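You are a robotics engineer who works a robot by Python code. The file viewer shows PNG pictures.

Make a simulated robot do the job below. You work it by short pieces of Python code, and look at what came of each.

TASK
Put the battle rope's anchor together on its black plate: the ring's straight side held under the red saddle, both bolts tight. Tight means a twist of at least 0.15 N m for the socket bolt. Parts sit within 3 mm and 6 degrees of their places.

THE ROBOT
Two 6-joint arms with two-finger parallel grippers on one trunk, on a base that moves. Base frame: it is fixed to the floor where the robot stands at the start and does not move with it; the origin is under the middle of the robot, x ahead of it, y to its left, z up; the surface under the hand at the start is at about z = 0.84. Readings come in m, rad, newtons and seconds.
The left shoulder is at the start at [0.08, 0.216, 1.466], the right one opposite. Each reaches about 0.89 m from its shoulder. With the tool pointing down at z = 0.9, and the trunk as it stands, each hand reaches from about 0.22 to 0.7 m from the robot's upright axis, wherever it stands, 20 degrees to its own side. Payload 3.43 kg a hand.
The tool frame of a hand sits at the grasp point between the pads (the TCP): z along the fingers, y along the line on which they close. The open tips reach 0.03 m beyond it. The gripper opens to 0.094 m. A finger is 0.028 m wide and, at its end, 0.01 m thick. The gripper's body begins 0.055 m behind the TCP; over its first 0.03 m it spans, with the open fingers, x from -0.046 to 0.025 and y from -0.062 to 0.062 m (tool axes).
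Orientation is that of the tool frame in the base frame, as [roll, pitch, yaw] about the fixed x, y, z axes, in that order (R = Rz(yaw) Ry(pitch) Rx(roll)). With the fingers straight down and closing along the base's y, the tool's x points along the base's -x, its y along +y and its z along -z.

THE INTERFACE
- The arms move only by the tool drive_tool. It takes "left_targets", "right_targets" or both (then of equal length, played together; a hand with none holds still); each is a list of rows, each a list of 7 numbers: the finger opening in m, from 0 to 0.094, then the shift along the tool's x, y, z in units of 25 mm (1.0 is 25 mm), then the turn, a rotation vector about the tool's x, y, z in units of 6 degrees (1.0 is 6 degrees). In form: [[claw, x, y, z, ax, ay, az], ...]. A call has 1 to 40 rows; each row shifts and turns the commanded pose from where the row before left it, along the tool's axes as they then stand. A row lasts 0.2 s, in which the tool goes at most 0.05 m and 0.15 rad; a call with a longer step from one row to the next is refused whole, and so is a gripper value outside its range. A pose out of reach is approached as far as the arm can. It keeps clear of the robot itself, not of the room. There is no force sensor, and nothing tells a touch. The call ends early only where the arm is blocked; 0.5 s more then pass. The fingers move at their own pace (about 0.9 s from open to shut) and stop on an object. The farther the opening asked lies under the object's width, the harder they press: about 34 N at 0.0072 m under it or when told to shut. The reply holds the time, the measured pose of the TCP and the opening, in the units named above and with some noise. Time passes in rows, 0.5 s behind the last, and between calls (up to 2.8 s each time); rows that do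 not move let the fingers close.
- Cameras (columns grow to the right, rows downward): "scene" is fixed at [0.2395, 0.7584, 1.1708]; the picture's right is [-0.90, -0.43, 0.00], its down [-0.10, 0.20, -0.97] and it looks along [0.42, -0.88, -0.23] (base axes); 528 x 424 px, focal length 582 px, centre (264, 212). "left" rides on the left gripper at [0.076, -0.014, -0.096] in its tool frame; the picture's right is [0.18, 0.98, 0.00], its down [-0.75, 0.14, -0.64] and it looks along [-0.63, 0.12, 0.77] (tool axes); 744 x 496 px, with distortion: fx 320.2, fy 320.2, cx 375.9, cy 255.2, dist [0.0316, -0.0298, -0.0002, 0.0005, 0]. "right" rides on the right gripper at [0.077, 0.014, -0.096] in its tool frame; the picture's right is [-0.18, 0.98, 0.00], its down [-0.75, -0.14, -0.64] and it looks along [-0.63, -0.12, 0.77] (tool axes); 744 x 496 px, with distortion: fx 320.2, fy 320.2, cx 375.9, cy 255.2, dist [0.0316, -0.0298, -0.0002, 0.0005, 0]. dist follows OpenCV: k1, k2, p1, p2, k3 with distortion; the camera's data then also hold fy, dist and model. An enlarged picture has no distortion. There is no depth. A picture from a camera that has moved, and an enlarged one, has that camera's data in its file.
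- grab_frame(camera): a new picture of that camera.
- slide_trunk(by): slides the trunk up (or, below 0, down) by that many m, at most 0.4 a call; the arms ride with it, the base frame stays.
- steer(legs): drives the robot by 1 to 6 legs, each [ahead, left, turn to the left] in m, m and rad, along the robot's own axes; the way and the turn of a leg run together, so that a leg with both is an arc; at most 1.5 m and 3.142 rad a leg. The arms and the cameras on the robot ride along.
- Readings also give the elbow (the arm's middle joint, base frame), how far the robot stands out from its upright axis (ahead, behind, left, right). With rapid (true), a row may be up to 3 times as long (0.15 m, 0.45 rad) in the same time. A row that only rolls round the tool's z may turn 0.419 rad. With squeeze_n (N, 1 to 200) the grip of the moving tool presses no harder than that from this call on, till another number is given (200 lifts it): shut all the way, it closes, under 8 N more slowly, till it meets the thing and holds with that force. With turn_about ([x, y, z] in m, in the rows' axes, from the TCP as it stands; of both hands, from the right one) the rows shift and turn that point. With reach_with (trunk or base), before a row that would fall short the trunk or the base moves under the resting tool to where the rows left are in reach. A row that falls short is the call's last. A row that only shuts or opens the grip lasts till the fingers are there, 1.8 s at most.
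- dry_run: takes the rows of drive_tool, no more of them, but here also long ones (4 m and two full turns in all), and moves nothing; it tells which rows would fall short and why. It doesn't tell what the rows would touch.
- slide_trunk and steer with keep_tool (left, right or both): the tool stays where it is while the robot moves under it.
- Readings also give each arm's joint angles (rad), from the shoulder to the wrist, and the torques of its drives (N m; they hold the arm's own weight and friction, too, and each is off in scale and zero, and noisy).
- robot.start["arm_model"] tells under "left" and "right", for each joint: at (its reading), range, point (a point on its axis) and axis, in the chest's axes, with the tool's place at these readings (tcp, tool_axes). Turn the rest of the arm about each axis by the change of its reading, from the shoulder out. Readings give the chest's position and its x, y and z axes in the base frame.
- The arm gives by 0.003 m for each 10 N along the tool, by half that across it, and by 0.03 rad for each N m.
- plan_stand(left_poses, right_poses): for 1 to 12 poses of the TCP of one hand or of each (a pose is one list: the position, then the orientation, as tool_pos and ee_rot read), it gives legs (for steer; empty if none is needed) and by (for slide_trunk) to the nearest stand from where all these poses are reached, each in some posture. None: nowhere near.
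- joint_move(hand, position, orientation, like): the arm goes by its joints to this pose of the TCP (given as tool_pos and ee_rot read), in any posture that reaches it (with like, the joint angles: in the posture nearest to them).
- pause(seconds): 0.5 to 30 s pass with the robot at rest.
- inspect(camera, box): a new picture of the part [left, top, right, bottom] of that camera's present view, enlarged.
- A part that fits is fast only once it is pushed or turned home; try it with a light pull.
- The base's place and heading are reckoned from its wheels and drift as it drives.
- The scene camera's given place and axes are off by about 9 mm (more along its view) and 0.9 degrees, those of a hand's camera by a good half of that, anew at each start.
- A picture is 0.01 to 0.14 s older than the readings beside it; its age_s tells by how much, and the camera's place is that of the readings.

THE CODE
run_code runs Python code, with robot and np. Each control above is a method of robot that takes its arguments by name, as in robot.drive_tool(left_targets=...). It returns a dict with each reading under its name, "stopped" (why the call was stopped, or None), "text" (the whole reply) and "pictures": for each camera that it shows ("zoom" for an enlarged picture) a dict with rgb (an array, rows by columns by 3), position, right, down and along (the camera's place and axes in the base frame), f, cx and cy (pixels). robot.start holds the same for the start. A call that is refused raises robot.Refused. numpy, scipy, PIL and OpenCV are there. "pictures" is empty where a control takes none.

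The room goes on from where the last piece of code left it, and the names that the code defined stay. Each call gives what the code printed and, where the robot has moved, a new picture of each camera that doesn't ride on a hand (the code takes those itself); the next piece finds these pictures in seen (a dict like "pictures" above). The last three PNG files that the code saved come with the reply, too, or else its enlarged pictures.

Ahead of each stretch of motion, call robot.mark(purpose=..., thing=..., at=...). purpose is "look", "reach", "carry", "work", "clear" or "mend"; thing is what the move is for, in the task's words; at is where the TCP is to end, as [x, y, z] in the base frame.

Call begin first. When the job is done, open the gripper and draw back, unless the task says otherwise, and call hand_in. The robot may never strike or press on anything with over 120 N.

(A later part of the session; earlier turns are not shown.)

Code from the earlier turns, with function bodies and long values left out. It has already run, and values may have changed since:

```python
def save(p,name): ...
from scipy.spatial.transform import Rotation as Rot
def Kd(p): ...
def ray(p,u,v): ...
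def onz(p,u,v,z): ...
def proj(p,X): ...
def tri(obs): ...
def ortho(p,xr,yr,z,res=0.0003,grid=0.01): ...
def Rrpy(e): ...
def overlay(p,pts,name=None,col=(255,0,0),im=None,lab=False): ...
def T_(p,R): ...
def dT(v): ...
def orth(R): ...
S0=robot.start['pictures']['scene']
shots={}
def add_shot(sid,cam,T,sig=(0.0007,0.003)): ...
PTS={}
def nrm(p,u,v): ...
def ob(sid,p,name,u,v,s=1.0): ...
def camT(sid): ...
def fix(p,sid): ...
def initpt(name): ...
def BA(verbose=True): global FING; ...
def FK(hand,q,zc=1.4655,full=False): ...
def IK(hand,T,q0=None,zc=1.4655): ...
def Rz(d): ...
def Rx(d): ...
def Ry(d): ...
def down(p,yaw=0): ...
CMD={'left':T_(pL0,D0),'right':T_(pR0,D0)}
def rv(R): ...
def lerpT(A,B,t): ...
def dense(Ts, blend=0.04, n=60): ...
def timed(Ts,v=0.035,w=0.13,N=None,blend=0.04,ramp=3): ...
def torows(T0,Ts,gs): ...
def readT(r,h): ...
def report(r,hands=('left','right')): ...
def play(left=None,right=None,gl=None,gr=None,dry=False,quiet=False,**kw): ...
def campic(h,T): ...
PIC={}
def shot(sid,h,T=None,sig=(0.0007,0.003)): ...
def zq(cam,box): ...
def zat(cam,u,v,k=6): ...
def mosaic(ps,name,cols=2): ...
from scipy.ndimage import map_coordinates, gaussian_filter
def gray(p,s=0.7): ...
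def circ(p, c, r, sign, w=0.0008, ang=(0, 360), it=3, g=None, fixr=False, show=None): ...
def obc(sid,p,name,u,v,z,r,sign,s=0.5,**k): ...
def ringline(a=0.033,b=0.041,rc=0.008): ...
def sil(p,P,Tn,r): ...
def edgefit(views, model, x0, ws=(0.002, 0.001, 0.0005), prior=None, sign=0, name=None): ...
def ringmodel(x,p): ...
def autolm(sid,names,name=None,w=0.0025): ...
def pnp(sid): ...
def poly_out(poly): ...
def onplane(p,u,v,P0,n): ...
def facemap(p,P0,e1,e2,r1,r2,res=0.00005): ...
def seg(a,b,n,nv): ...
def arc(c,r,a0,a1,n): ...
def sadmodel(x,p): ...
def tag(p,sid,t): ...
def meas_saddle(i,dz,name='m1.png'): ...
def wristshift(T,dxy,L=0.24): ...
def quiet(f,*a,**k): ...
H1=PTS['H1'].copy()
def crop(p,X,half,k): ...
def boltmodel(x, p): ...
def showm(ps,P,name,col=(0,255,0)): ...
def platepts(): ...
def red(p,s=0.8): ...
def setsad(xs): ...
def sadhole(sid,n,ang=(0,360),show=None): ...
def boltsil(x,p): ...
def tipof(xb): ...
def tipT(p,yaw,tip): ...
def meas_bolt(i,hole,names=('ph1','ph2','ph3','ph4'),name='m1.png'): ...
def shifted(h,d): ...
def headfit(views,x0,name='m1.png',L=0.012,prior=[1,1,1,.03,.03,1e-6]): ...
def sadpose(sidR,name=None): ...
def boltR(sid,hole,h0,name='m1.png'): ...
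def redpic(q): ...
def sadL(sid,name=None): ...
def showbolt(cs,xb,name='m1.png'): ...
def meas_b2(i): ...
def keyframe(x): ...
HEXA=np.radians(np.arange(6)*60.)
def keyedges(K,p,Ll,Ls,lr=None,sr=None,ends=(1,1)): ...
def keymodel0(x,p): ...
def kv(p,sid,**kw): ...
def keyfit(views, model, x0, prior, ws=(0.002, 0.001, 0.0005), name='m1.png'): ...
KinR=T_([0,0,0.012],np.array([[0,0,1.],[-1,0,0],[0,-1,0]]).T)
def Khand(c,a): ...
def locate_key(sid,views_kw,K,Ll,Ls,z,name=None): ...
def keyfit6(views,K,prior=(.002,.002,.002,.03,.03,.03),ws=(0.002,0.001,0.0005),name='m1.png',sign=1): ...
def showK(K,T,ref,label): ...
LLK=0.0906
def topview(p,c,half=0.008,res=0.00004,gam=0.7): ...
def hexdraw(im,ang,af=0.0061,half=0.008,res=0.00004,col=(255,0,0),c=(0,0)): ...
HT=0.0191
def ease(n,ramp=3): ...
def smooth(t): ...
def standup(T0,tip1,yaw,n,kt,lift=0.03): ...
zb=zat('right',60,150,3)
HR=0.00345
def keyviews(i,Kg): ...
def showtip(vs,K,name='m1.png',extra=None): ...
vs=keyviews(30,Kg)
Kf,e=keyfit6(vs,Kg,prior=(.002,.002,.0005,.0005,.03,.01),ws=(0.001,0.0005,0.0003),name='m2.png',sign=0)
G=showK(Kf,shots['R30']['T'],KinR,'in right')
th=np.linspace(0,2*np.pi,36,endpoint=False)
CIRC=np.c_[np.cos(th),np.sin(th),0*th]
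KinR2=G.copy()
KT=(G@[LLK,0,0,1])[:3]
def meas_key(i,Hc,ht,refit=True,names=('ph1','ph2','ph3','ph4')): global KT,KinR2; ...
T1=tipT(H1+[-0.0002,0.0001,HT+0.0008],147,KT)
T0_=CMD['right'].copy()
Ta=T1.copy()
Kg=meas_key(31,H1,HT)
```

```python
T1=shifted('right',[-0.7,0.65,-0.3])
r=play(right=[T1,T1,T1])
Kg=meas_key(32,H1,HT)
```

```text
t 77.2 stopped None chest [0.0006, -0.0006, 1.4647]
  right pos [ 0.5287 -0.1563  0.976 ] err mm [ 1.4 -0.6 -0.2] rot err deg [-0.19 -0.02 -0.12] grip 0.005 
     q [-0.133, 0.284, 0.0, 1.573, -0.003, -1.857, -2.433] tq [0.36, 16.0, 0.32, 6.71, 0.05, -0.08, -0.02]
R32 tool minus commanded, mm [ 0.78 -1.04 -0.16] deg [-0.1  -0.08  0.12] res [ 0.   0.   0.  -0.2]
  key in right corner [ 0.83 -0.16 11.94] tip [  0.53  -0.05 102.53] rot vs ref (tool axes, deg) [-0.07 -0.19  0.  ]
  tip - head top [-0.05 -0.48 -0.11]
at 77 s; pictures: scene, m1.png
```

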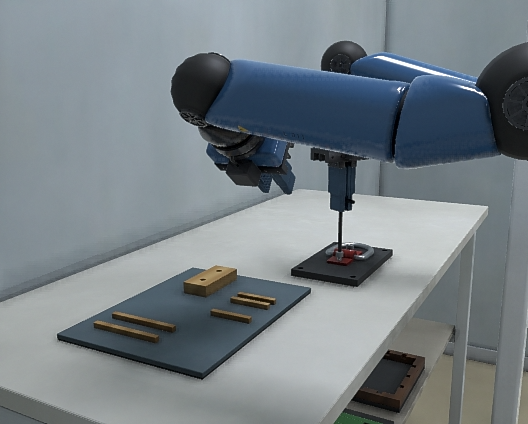

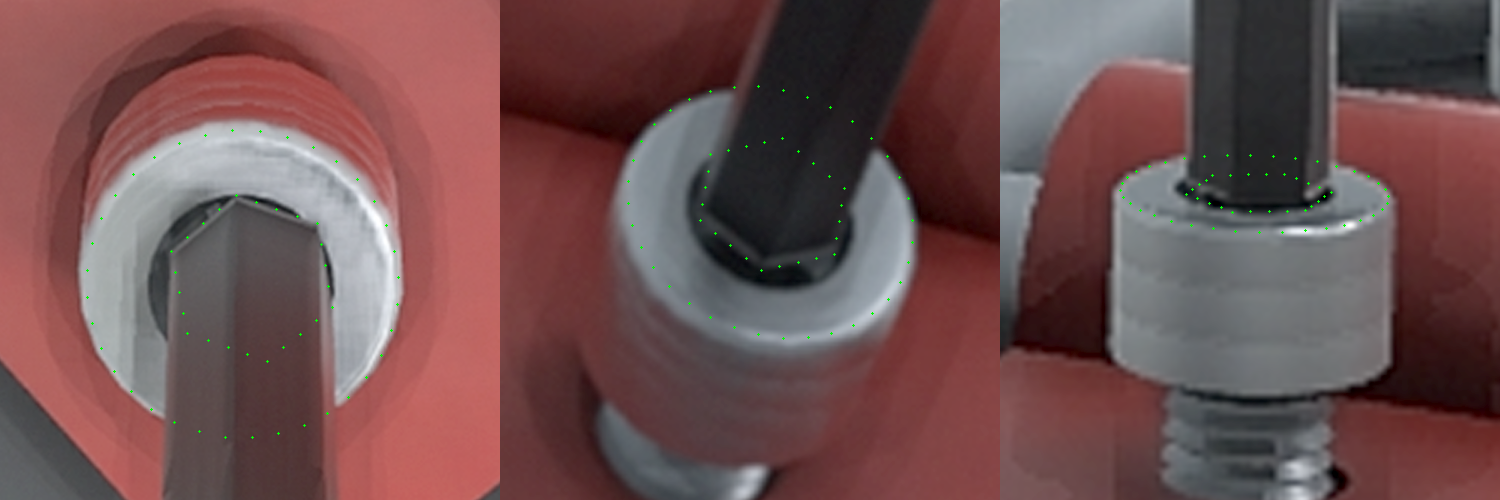

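```python
r=play(right=[shifted('right',[0,0.25,-dz]) for dz in(0.4,1.2,2.2,3.1,3.7,3.7)])
Kg=meas_key(33,H1,HT,refit=False)
```

```text
t 78.5 stopped None chest [0.0012, -0.0007, 1.4646]
  right pos [ 0.5285 -0.156   0.971 ] err mm [ 1.2 -0.6 -1.5] rot err deg [-0.19 -0.35 -0.12] grip 0.005 
     q [-0.134, 0.278, 0.0, 1.569, -0.005, -1.841, -2.431] tq [0.54, 14.79, 0.55, 6.31, 0.06, -0.96, -0.12]
R33 tool minus commanded, mm [ 0.74 -0.8  -1.09] deg [-0.04 -0.09  0.15] res [ 0.2 -0.  -0.1 -0.2]
  tip - head top [-0.    0.13 -4.29]
at 79 s; pictures: scene, m1.png
```

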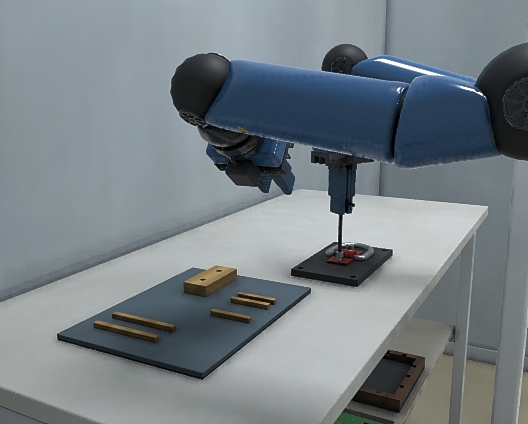

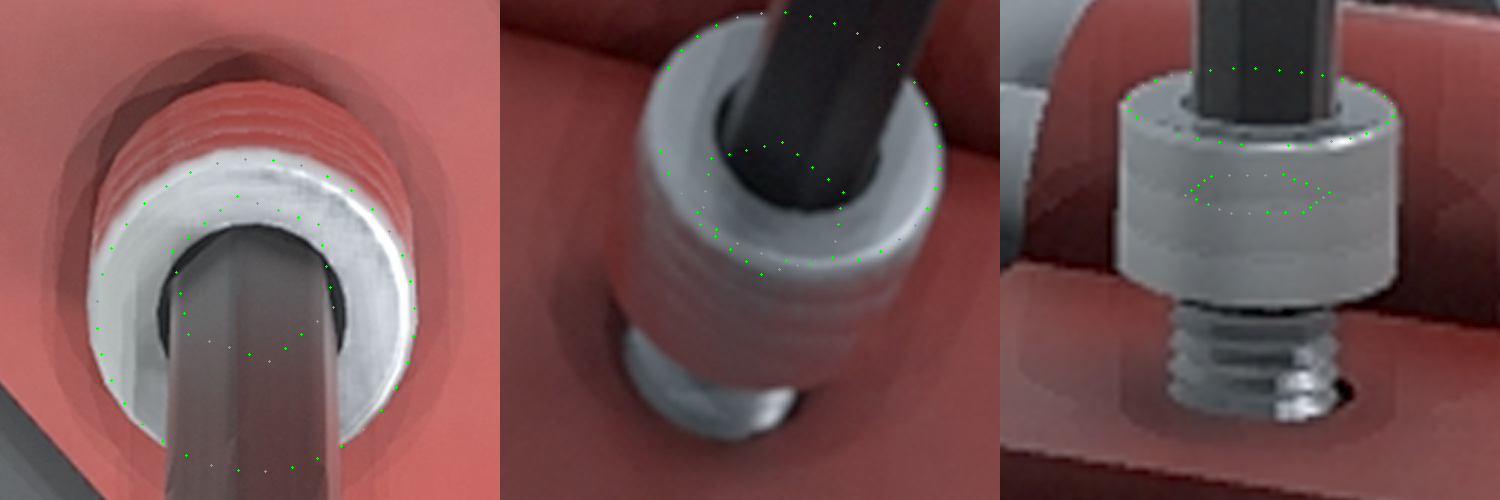

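```python
def yawof(T): return np.degrees(np.arctan2(-T[1,0],-T[0,0]))
RY=147.
def turn(dyaw,dz,step=0.145,pre=0.0,dxy=(0,0),ramp=2,**kw):
    global RY
    tip0=(CMD['right']@np.r_[KT,1])[:3];n=1
    while True:
        s=ease(n,ramp)
        if np.max(np.diff(np.r_[0,s]))*abs(np.radians(dyaw))<=step: break
        n+=1
    Ts=[tipT(tip0+np.array([dxy[0]*t,dxy[1]*t,dz*t+pre*min(1,(k+1)/2)])*1e-3,RY+dyaw*t,KT) for k,t in enumerate(s)]
    r=play(right=Ts,**kw);RY+=dyaw;return r
def headz(Hc,h0,sidL,name='m2.png'):
    top=Hc+[0,0,h0];cS=crop(fix(zat('scene',345,250,6),'S'),top-[0,0,0.004],41.7,6);cL=crop(fix(zat('left',*proj(fix(PIC[sidL],sidL),top)[0],6),sidL),top-[0,0,0.004],62.5,4)
    cS['parts']=[('r',0.0063,0,-125,125,26),('r',0.0065,0.008,-70,70,14)] if Hc is H1 else [('r',0.0063,0,-125,125,26)]
    cL['parts']=[('r',0.0063,0,-130,130,26)]
    best=None
    for dz in np.arange(-0.0015,0.0016,0.0005):
        try: xb,e=edgefit([(cS,None),(cL,None)],boltsil,np.r_[top+[0,0,dz],0,0,0.012],ws=(0.0005,0.0003),prior=[1e-4,1e-4,1,1e-4,1e-4,1e-6])
        except Exception: continue
        sc=0
        for c in(cS,cL):
            P,N=boltsil(xb,c);g=gray(c,1.5);a=proj(c,P+0.0003*N);b=proj(c,P-0.0003*N)
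            sc+=np.mean(np.sqrt(np.abs(map_coordinates(g,[a[:,1],a[:,0]],order=1)-map_coordinates(g,[b[:,1],b[:,0]],order=1))))
        if best is None or sc>best[0]: best=(sc,xb)
    xb=best[1];showm([cS,cL],boltmodel(xb,None)[0][:72],name);print('  head top',np.round((xb[:3]-Hc)*1e3,2));return xb[2]-Hc[2]
r=turn(-180,-0.6,pre=-0.6)
Kg=meas_key(34,H1,HT-0.0006,refit=False);h=headz(H1,HT-0.0005,'L34')
```

```text
t 83.7 stopped None chest [0.001, -0.0006, 1.4646]
  right pos [ 0.5306 -0.1565  0.9715] err mm [ 2.2 -0.6  0.2] rot err deg [ 0.01  0.06 -0.09] grip 0.005 
     q [-0.131, 0.286, 0.0, 1.555, 0.002, -1.843, 0.709] tq [0.48, 17.09, 0.13, 6.64, 0.01, -0.32, -0.03]
R34 tool minus commanded, mm [ 1.06 -0.65  0.09] deg [-0.    0.    0.08] res [-0.2  0.4  1.2 -0.4 -0.6  0.1]
  tip - head top [ 0.16  0.35 -3.71]
  head top [-0.03  0.12 18.64]
at 84 s; pictures: scene, m1.png, m2.png
```

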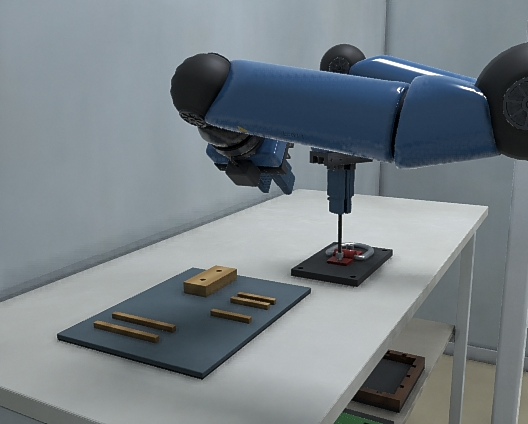

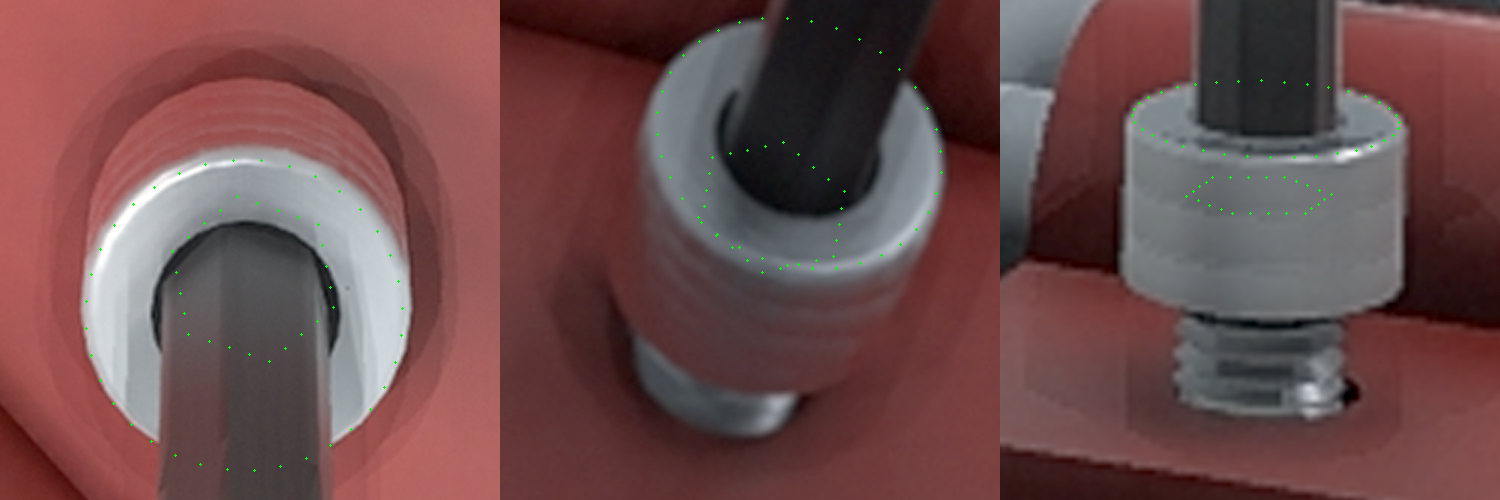

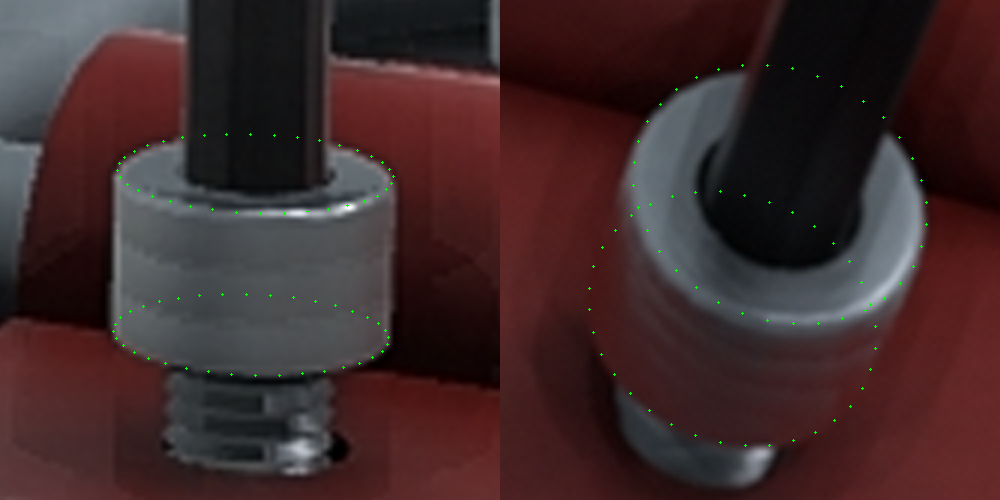

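```python
def rollrows(dyaw,step=0.40,ramp=2):
    n=1
    while np.max(np.diff(np.r_[0,ease(n,ramp)]))*abs(np.radians(dyaw))>step: n+=1
    return [[0.,0,0,0,0,0,float(-dyaw*d/6)] for d in np.diff(np.r_[0,ease(n,ramp)])]
def zrows(dzs): return [[0.,0,0,float(-d/25),0,0,0] for d in dzs]     # mm, up positive
def about(rows,quiet_=False):
    # rows about the key's tip; keeps the commanded pose in step
    global RY
    r=robot.drive_tool(right_targets=rows,turn_about=list(map(float,KT)))
    P=CMD['right']@T_(KT,np.eye(3))
    for w in rows: P=P@T_(np.array(w[1:4])*0.025,Rot.from_rotvec(np.radians(6)*np.array(w[4:7])).as_matrix());RY-=6*w[6]
    CMD['right']=P@T_(-KT,np.eye(3));report(r,('right',))
    if r['stopped']: print(r['text'])
    return r
def tipcmd(): return (CMD['right']@np.r_[KT,1])[:3]
try:
    r=about(rollrows(-120,0.36))
    shot('L35','left');quiet(autolm,'L35',['ph1','ph2','ph3','ph4']);quiet(pnp,'L35');h=headz(H1,0.0183,'L35');print('RY',RY,'tip cmd',(tipcmd()-H1)*1e3)
except robot.Refused as ex: print('refused',ex)
```

```text
t 85.7 stopped None chest [0.0011, -0.0007, 1.4646]
  right pos [ 0.5284 -0.1564  0.9698] err mm [ 1.1 -0.4 -1.5] rot err deg [ 0.03  0.02 -0.19] grip 0.005 
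     q [-0.131, 0.281, 0.0, 1.56, 0.0, -1.843, 2.803] tq [-0.33, 15.68, 0.5, 6.94, 0.03, -0.25, -0.04]
  head top [ 0.    0.02 18.2 ]
RY -153.00000000000003 tip cmd [-0.9  1.  14.7]
at 86 s; pictures: scene, m2.png
```

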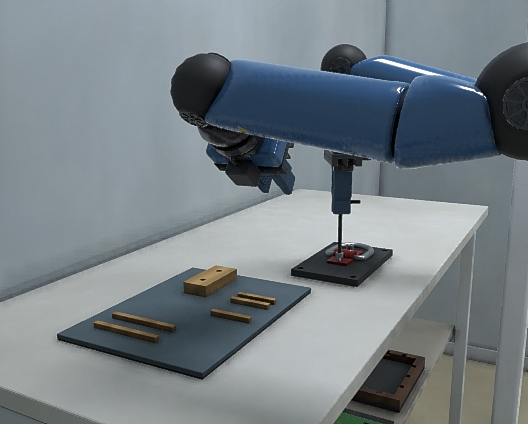

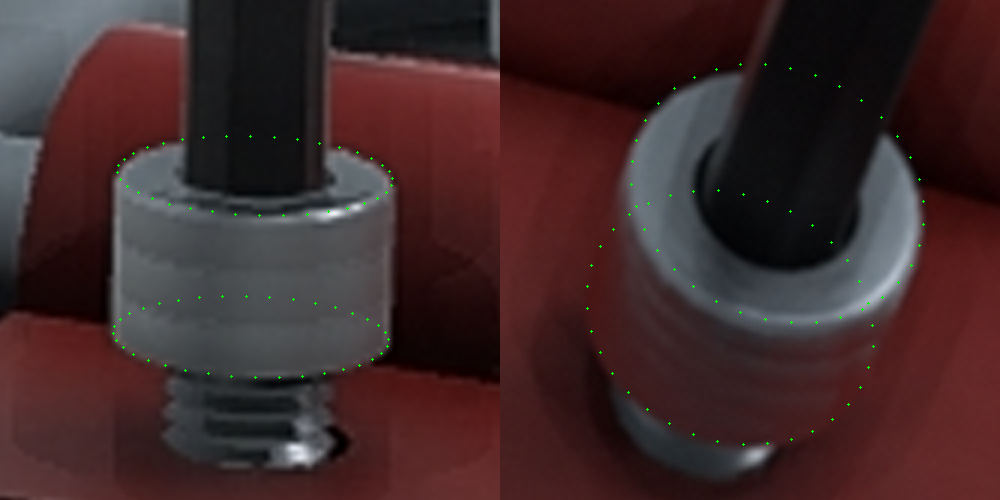

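```python
r=about(zrows([1.5,2.5,2.5])+rollrows(302,0.41)+zrows([-1.2,-0.8]))
Kg=meas_key(36,H1,0.0182)
```

```text
t 89.9 stopped None chest [0.0006, -0.0006, 1.4647]
  right pos [ 0.5304 -0.1555  0.9761] err mm [ 3.1 -0.1  0.3] rot err deg [ 0.01  0.19 -0.23] grip 0.005 
     q [-0.133, 0.288, 0.0, 1.569, 0.0, -1.859, -2.464] tq [-0.33, 16.22, 0.85, 6.38, -0.02, 0.03, -0.07]
R36 tool minus commanded, mm [ 0.89 -0.27  0.84] deg [-0.05 -0.1   0.  ] res [-0.3  0.   0.2 -0. ]
  key in right corner [ 1.33  0.17 11.45] tip [  0.7    0.06 102.05] rot vs ref (tool axes, deg) [ 0.07 -0.4   0.  ]
  tip - head top [0.18 0.46 1.87]
at 90 s; pictures: scene, m1.png
```

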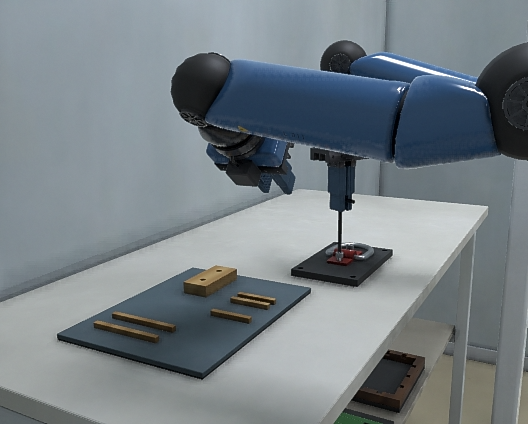

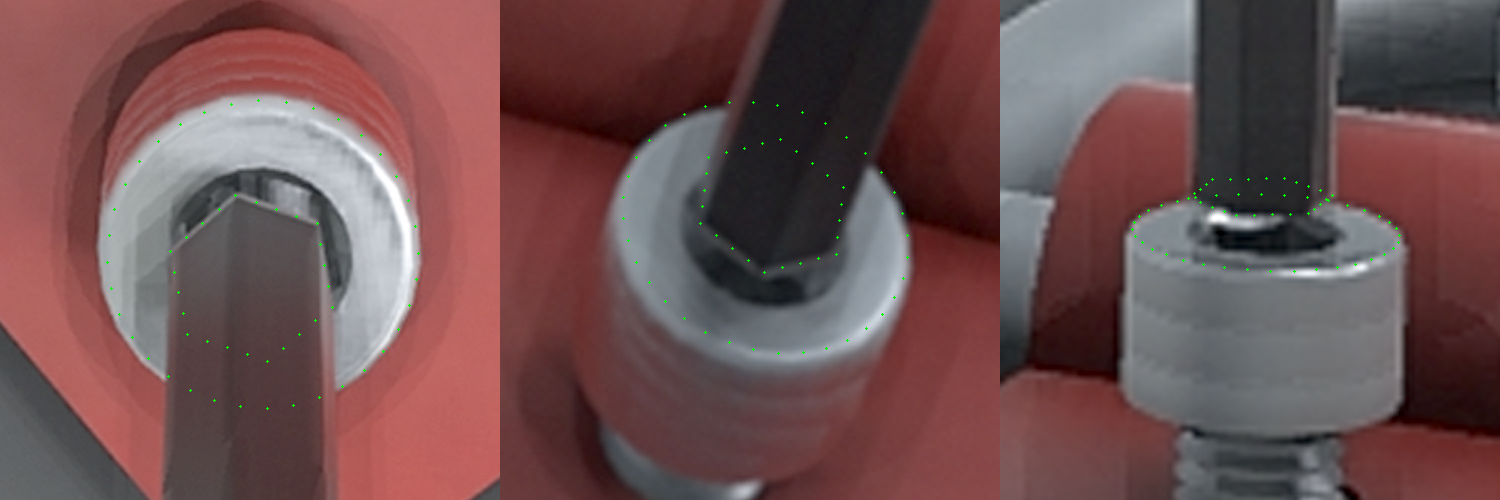

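```python
r=play(right=[shifted('right',[0,-0.2*min(1,dz),-dz]) for dz in(0.7,1.8,3.0,4.2,5.0,5.2)])
Kg=meas_key(37,H1,0.0182,refit=False);print('tip cmd',(tipcmd()-H1)*1e3)
```

```text
t 91.3 stopped None chest [-0.0006, 0.0001, 1.4638]
  right pos [ 0.5291 -0.1552  0.9746] err mm [1.8 0.4 4. ] rot err deg [-0.   -0.07 -0.17] grip 0.005 
     q [-0.134, 0.284, 0.0, 1.566, 0.0, -1.848, -2.464] tq [0.39, 10.88, 0.79, 3.69, 0.04, 0.18, -0.17]
R37 tool minus commanded, mm [1.14 0.66 4.14] deg [ 0.06 -0.15  0.08] res [-0.5  0.2  0.2 -0.1]
  tip - head top [ 0.5   1.57 -0.06]
tip cmd [-0.9  0.8 14. ]
at 91 s; pictures: scene, m1.png
```

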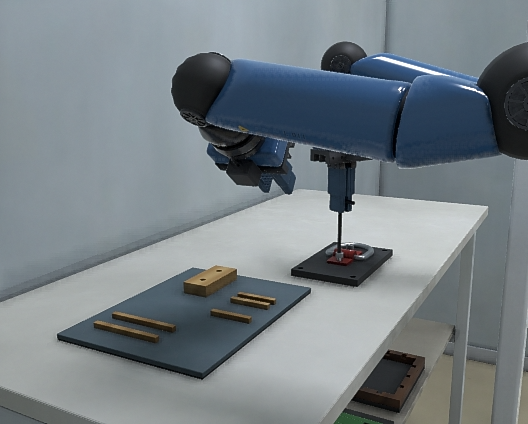

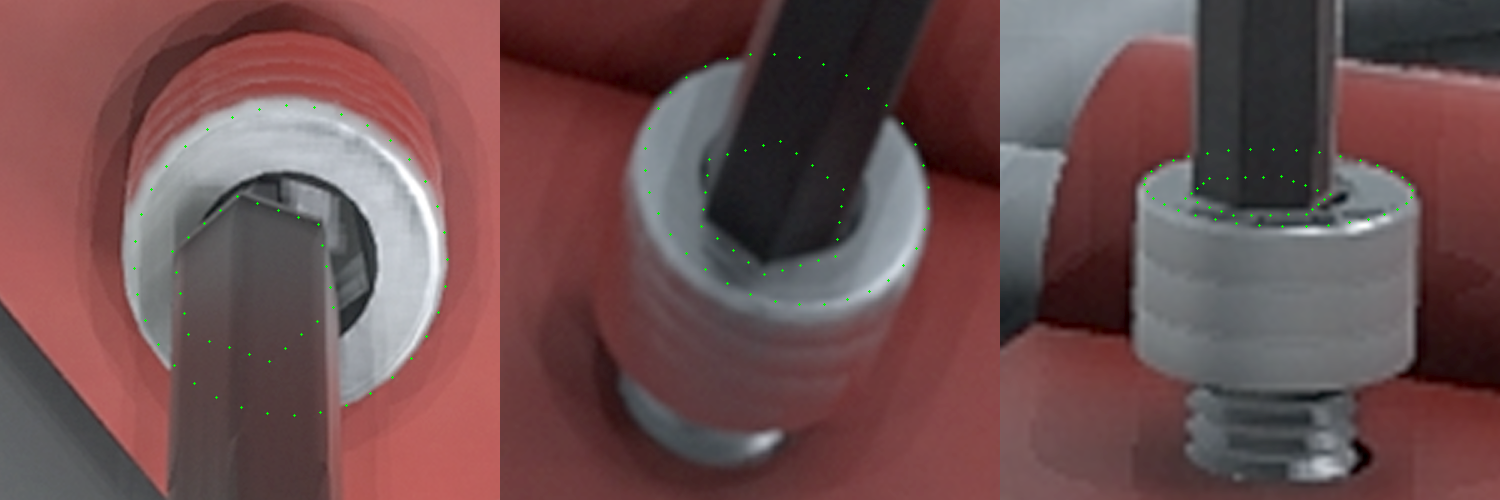

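```python
robot.mark(purpose='mend',thing='hex key',at=list(map(float,H1+[0,0,0.014+KT[2]])))
r=play(right=[shifted('right',[0,-0.1,1.8]),shifted('right',[0,-0.3,3.0]),shifted('right',[0,-0.7,3.0]),shifted('right',[0,-1.0,3.0]),shifted('right',[0,-1.0,3.0])])
Kg=meas_key(38,H1,0.0182,refit=False);print('tip cmd',(tipcmd()-H1)*1e3)
```

```text
t 92.4 stopped None chest [-0.0, 0.0004, 1.4643]
  right pos [ 0.5286 -0.1554  0.9742] err mm [1.3 1.2 0.6] rot err deg [-0.06 -0.03 -0.17] grip 0.005 
     q [-0.133, 0.283, 0.0, 1.571, 0.002, -1.854, -2.464] tq [0.92, 15.37, 0.28, 6.44, -0.05, -0.34, -0.08]
R38 tool minus commanded, mm [0.04 0.9  1.15] deg [ 0.1  -0.01 -0.01] res [-0.3  0.1  0.1  0.1]
  tip - head top [-0.83  0.87 -0.05]
tip cmd [-0.9 -0.2 17. ]
at 92 s; pictures: scene, m1.png
```

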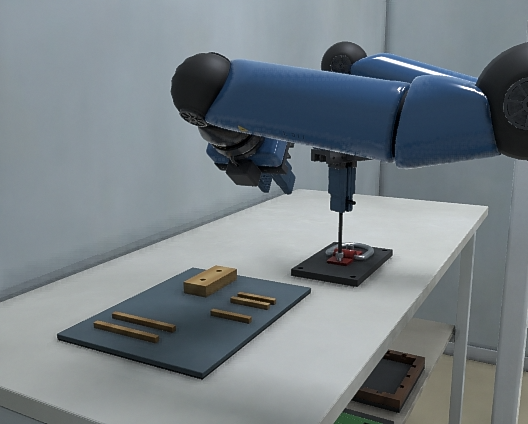

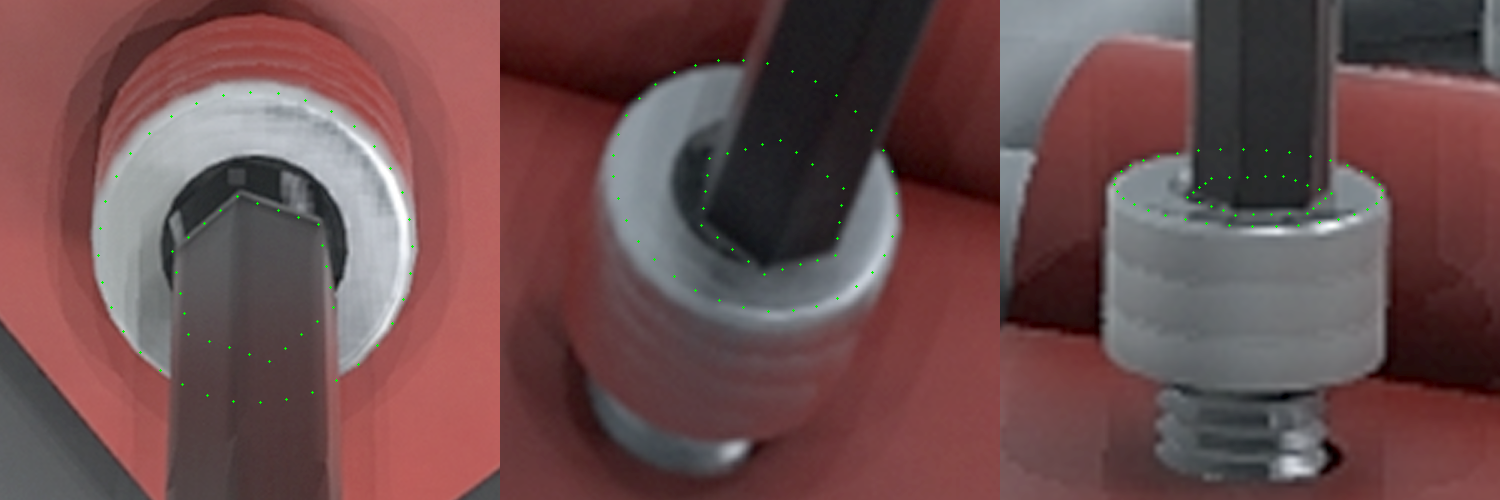

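```python
r=play(right=[shifted('right',[0.25,-0.3,0]),shifted('right',[0.5,-0.6,0]),shifted('right',[0.65,-0.75,0]),shifted('right',[0.65,-0.75,0])])
Kg=meas_key(39,H1,0.0182,refit=False);print('tip cmd',(tipcmd()-H1)*1e3)
```

```text
t 93.3 stopped None chest [-0.0001, 0.0006, 1.4644]
  right pos [ 0.5303 -0.1558  0.9744] err mm [2.4 1.6 0.8] rot err deg [ 0.28  0.17 -0.23] grip 0.005 
     q [-0.127, 0.286, 0.0, 1.564, 0.005, -1.854, -2.468] tq [0.64, 15.69, 0.68, 6.73, -0.22, 0.1, -0.12]
R39 tool minus commanded, mm [0.19 0.75 0.91] deg [ 0.1  -0.04  0.05] res [-0.2  0.2  0.1  0. ]
  tip - head top [ 0.   -0.03 -0.29]
tip cmd [-0.25 -0.95 17.  ]
at 93 s; pictures: scene, m1.png
```

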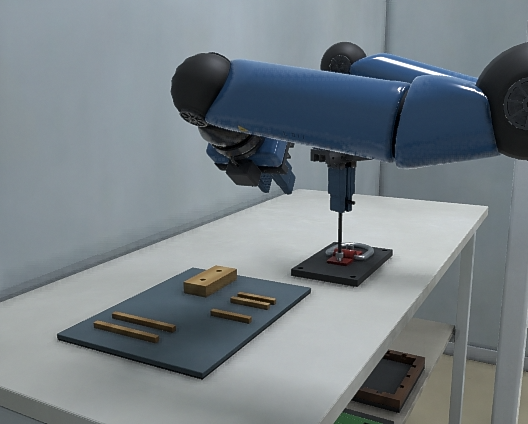

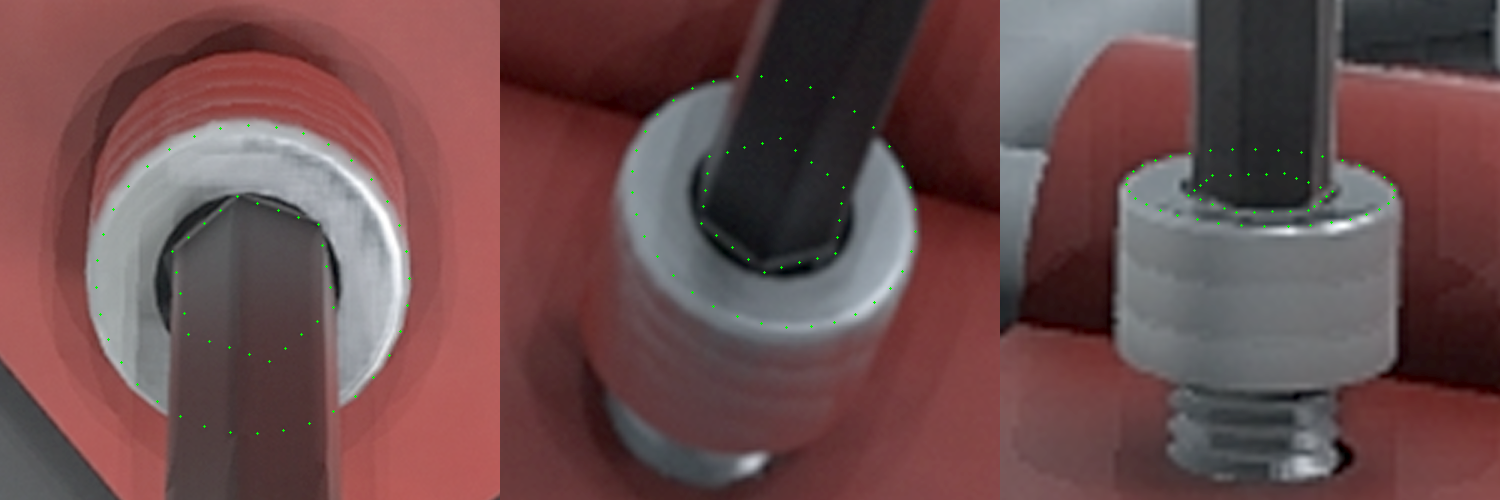

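```python
robot.mark(purpose='work',thing='second bolt',at=list(map(float,H1+[0,0,0.014+KT[2]])))
r=play(right=[shifted('right',[0,0,-dz]) for dz in(1.2,2.4,3.0,3.0)])
Kg=meas_key(40,H1,0.0182,refit=False);print('tip cmd',(tipcmd()-H1)*1e3)
```

```text
t 94.4 stopped None chest [0.0002, 0.0006, 1.4643]
  right pos [ 0.5298 -0.1574  0.9711] err mm [ 1.9 -0.   0.5] rot err deg [ 0.42  0.41 -0.11] grip 0.005 
     q [-0.126, 0.286, 0.0, 1.553, 0.007, -1.845, -2.47] tq [1.32, 16.63, 0.35, 5.87, -0.43, 0.37, -0.05]
R40 tool minus commanded, mm [0.13 0.86 0.11] deg [ 0.14 -0.04  0.07] res [-0.1  0.1 -0.1 -0. ]
  tip - head top [-0.04  0.16 -4.09]
tip cmd [-0.25 -0.95 14.  ]
at 94 s; pictures: scene, m1.png
```

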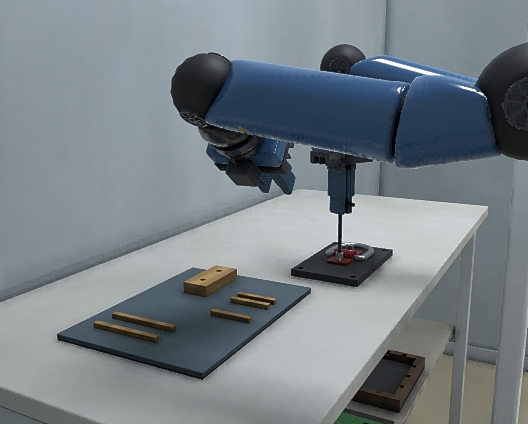

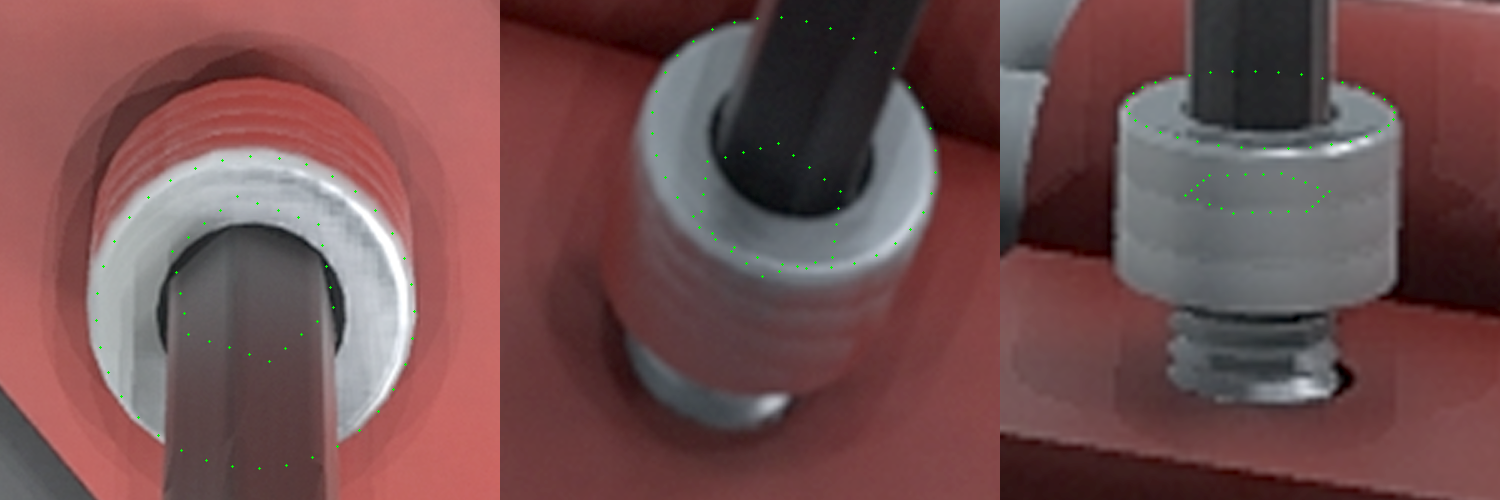

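```python
NS=41;HH={'1':0.0182,'2':0.01905};PITCH=0.00125
def cycle_rows(hole,push=0,dyaw=302,back=302):
    z=(tipcmd()[2]-PTS['H'+hole][2])*1e3;rows=[]
    if push:
        d=HH[hole]*1e3-4.2-z;rows+=zrows([d*.4,d*.4,d*.2]);z+=d
    rows+=rollrows(-dyaw,0.41);HH[hole]-=PITCH*(dyaw-2)/360
    top=HH[hole]*1e3;up=top+2.2-z
    rows+=zrows([up*.25,up*.4,up*.35])+rollrows(back,0.41)+zrows([-1.3,-1.2,-0.7])
    return rows
def look(hole,head=True):
    global NS
    NS+=1;Hc=PTS['H'+hole];Kg=meas_key(NS,Hc,HH[hole],refit=False)
    if head: HH[hole]=headz(Hc,HH[hole],f'L{NS}')
    off=((Kg@[LLK,0,0,1])[:3]-Hc-[0,0,HH[hole]])*1e3;print('  off',np.round(off,2),'tip cmd',np.round((tipcmd()-Hc)*1e3,2),'RY',RY);return off
RY=yawof(CMD['right']);rows=cycle_rows('1');print(len(rows),RY)
r=about(rows);off=look('1')
```

```text
36 149.0
t 101.6 stopped None chest [0.0001, 0.0003, 1.4644]
  right pos [ 0.5288 -0.1556  0.9734] err mm [0.9 1.8 0.6] rot err deg [-0.15 -0.18 -0.11] grip 0.005 
     q [-0.133, 0.283, 0.0, 1.567, -0.003, -1.848, -2.468] tq [-0.49, 14.8, 0.94, 6.55, -0.07, -0.09, 0.04]
R42 tool minus commanded, mm [0.61 0.1  1.27] deg [ 0.01 -0.09  0.07] res [-0.3  0.1  0.2 -0.1]
  tip - head top [ 0.52 -0.83  0.27]
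  head top [-0.03  0.3  17.26]
  off [ 0.52 -0.83  0.17] tip cmd [-0.25 -0.95 16.16] RY 149.0
at 102 s; pictures: scene, m1.png, m2.png
```

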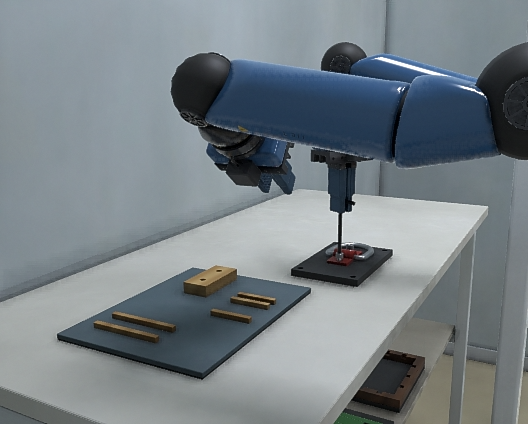

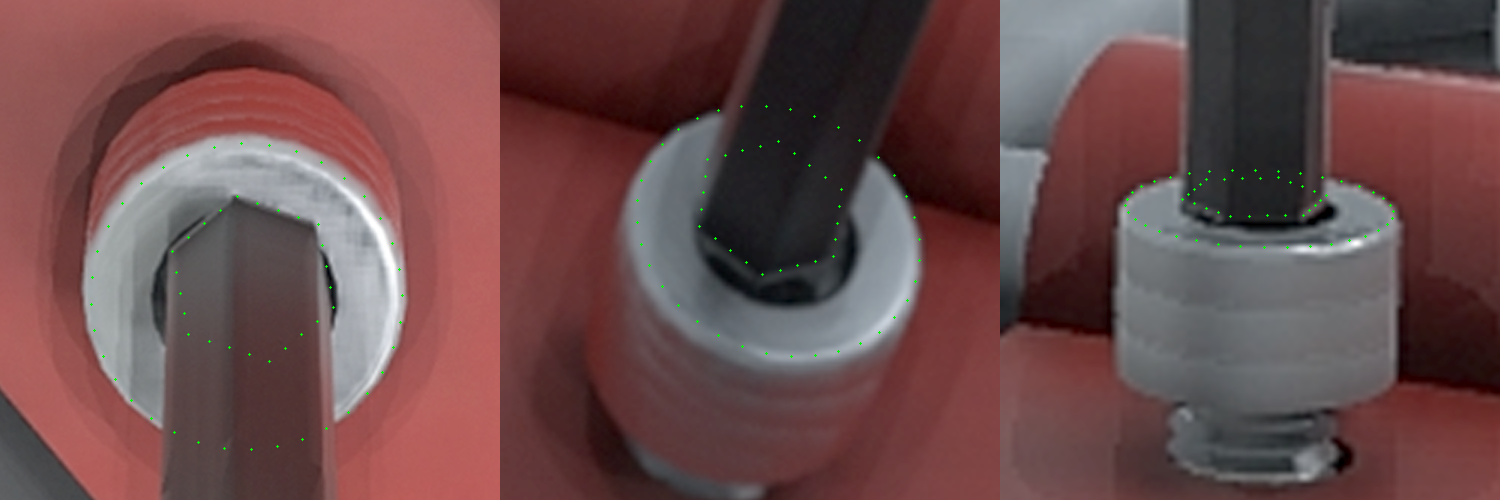

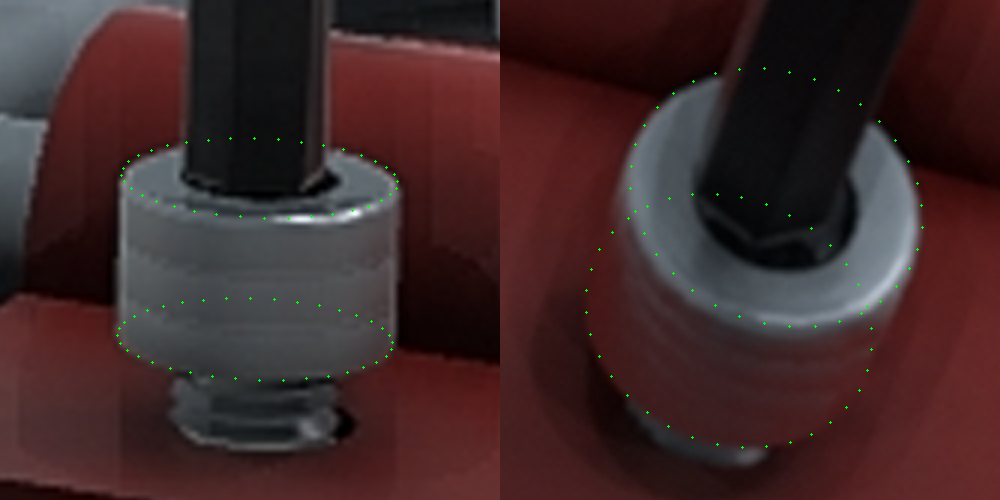

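```python
def seat(hole,off,maxit=4):
    for k in range(maxit):
        if np.hypot(off[0],off[1])<0.33 and off[2]<0.15 or (off[2]<-0.45 and np.hypot(off[0],off[1])<0.6): return True,off
        d=-off[:2]*0.9;dz=0. if off[2]<0.3 else -min(off[2],1.0)
        play(right=[shifted('right',[d[0]*t,d[1]*t,dz*t]) for t in(0.4,0.8,1,1)],quiet=True)
        off=look(hole,head=False)
    return (np.hypot(off[0],off[1])<0.33 and off[2]<0.15 or off[2]<-0.45),off
ok,off=seat('1',off);print('seated',ok)
if ok:
    r=about(cycle_rows('1',push=1));off=look('1')
```

```text
R43 tool minus commanded, mm [ 0.23 -0.03  0.73] deg [-0.02 -0.03  0.  ] res [-0.2  0.   0.1  0. ]
  tip - head top [-0.44 -0.27 -0.37]
  off [-0.44 -0.27 -0.37] tip cmd [-0.72 -0.2  16.16] RY 149.0
R44 tool minus commanded, mm [ 0.15 -0.12  0.5 ] deg [-0.04 -0.01 -0.01] res [-0.1  0.   0.1  0. ]
  tip - head top [-0.15 -0.14 -0.6 ]
  off [-0.15 -0.14 -0.6 ] tip cmd [-0.32  0.04 16.16] RY 149.0
seated True
t 111.3 stopped None chest [0.0001, 0.0003, 1.4644]
  right pos [ 0.5284 -0.157   0.9742] err mm [ 0.6 -0.6  2.4] rot err deg [ 0.25 -0.09 -0.28] grip 0.005 
     q [-0.129, 0.283, 0.0, 1.566, 0.002, -1.847, -2.468] tq [0.08, 15.56, 0.74, 6.99, -0.02, -0.01, -0.07]
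R45 tool minus commanded, mm [ 0.75 -0.36  1.46] deg [-0.05 -0.09  0.12] res [-0.3  0.1  0.2 -0.1]
  tip - head top [ 0.6  -0.42  0.46]
  head top [-0.02  0.21 16.13]
  off [ 0.6  -0.42  0.54] tip cmd [-0.32  0.04 15.22] RY 149.0
at 111 s; pictures: scene, m1.png, m2.png
```

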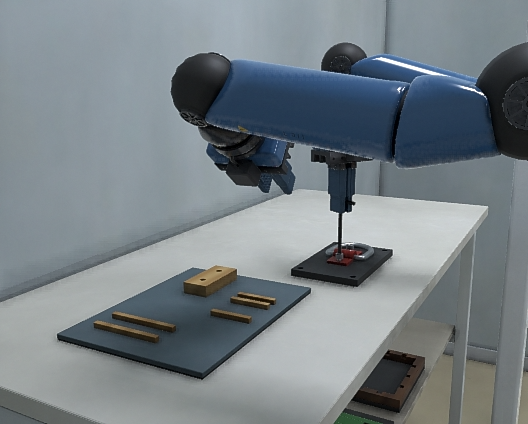

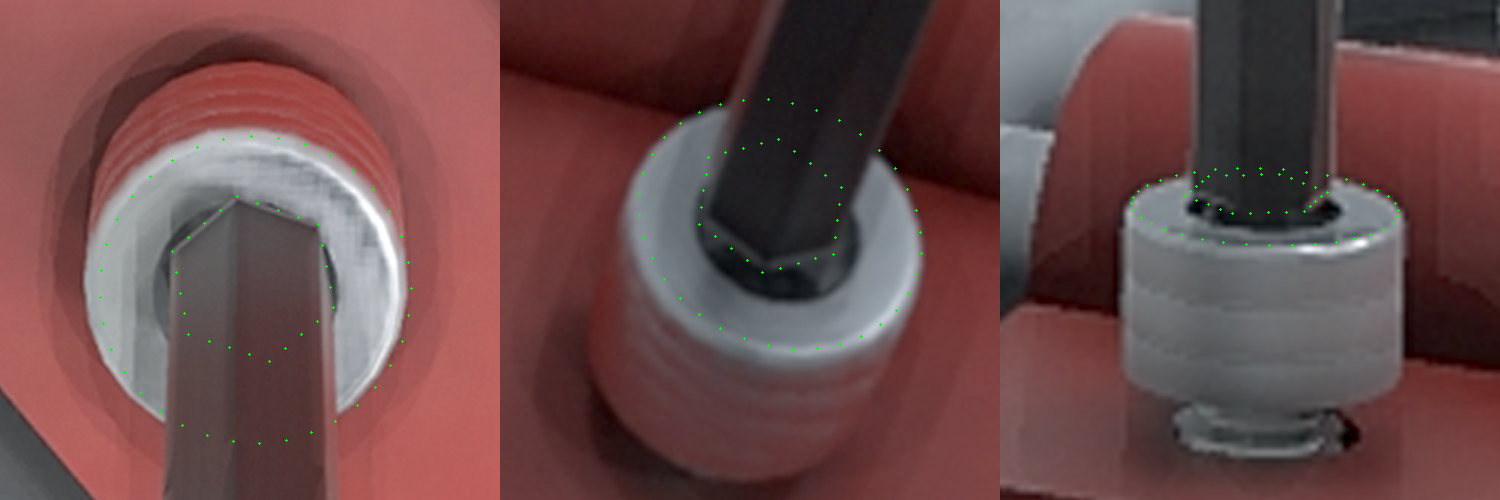

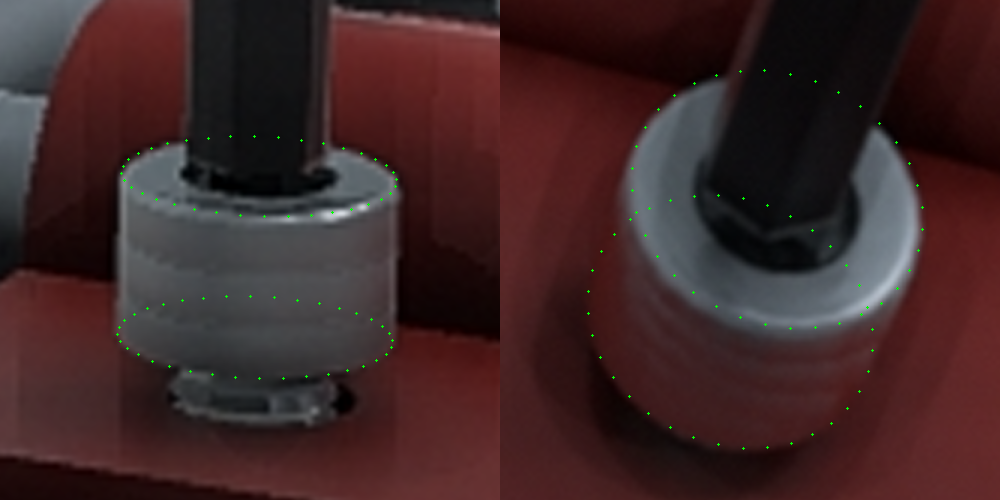

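```python
def cycle_rows(hole,push=0,dyaw=302,back=302,touch=True):
    z=(tipcmd()[2]-PTS['H'+hole][2])*1e3;rows=[]
    if push:
        d=HH[hole]*1e3-4.4-z;rows+=zrows([d*.45,d*.4,d*.15]);z+=d
    rows+=rollrows(-dyaw,0.41);HH[hole]-=PITCH*(dyaw-2)/360
    if not touch: return rows
    top=HH[hole]*1e3;up=top+1.9-z
    return rows+zrows([up*.25,up*.4,up*.35])+rollrows(back,0.41)+zrows([-1.5,-1.2,-0.6,0])
d=-off[:2]*0.5
play(right=[shifted('right',[d[0]*t,d[1]*t,-0.3*t]) for t in(0.5,1,1)],quiet=True)
NS+=1;Kg=meas_key(NS,H1,HH['1'],refit=True);off=((Kg@[LLK,0,0,1])[:3]-H1-[0,0,HH['1']])*1e3
ok,off=seat('1',off);print('seated',ok)
if ok:
    r=about(cycle_rows('1',push=1));off=look('1')
```

```text
R46 tool minus commanded, mm [ 0.54 -0.87  1.31] deg [-0.14 -0.05  0.08] res [-0.2  0.1  0.3 -0.1]
  key in right corner [ 0.62  0.39 11.95] tip [  0.48  -0.17 102.54] rot vs ref (tool axes, deg) [ 0.35 -0.09  0.  ]
  tip - head top [-0.05 -0.75 -0.37]
R47 tool minus commanded, mm [ 0.36 -0.31  0.87] deg [-0.06 -0.04  0.06] res [-0.2  0.1  0.2 -0. ]
  tip - head top [-0.13  0.51 -0.35]
  off [-0.13  0.51 -0.35] tip cmd [-0.58  0.92 14.92] RY 149.0
R48 tool minus commanded, mm [ 0.24 -0.03  0.92] deg [-0.02 -0.03  0.04] res [-0.2  0.1  0.2 -0. ]
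  tip - head top [-0.16  0.41 -0.29]
  off [-0.16  0.41 -0.29] tip cmd [-0.46  0.46 14.92] RY 149.0
R49 tool minus commanded, mm [0.26 0.2  1.29] deg [-0.   -0.03 -0.  ] res [-0.3  0.1  0.2  0. ]
  tip - head top [0.   0.29 0.08]
  off [0.   0.29 0.08] tip cmd [-0.31  0.1  14.92] RY 149.0
seated True
t 123.0 stopped None chest [-0.0002, 0.0004, 1.4643]
  right pos [ 0.5295 -0.1571  0.9714] err mm [ 1.7 -0.8  1.1] rot err deg [ 0.26  0.25 -0.28] grip 0.005 
     q [-0.129, 0.286, 0.0, 1.552, 0.005, -1.841, -2.466] tq [-0.5, 15.44, 0.47, 6.35, -0.15, 0.2, -0.1]
R50 tool minus commanded, mm [0.46 0.19 0.42] deg [ 0.03 -0.07  0.05] res [-0.2  0.1  0.1 -0. ]
  tip - head top [ 0.27  0.35 -0.98]
  head top [ 0.01  0.02 15.12]
  off [ 0.27  0.35 -1.  ] tip cmd [-0.31  0.1  13.69] RY 149.0
at 123 s; pictures: scene, m1.png, m2.png
```

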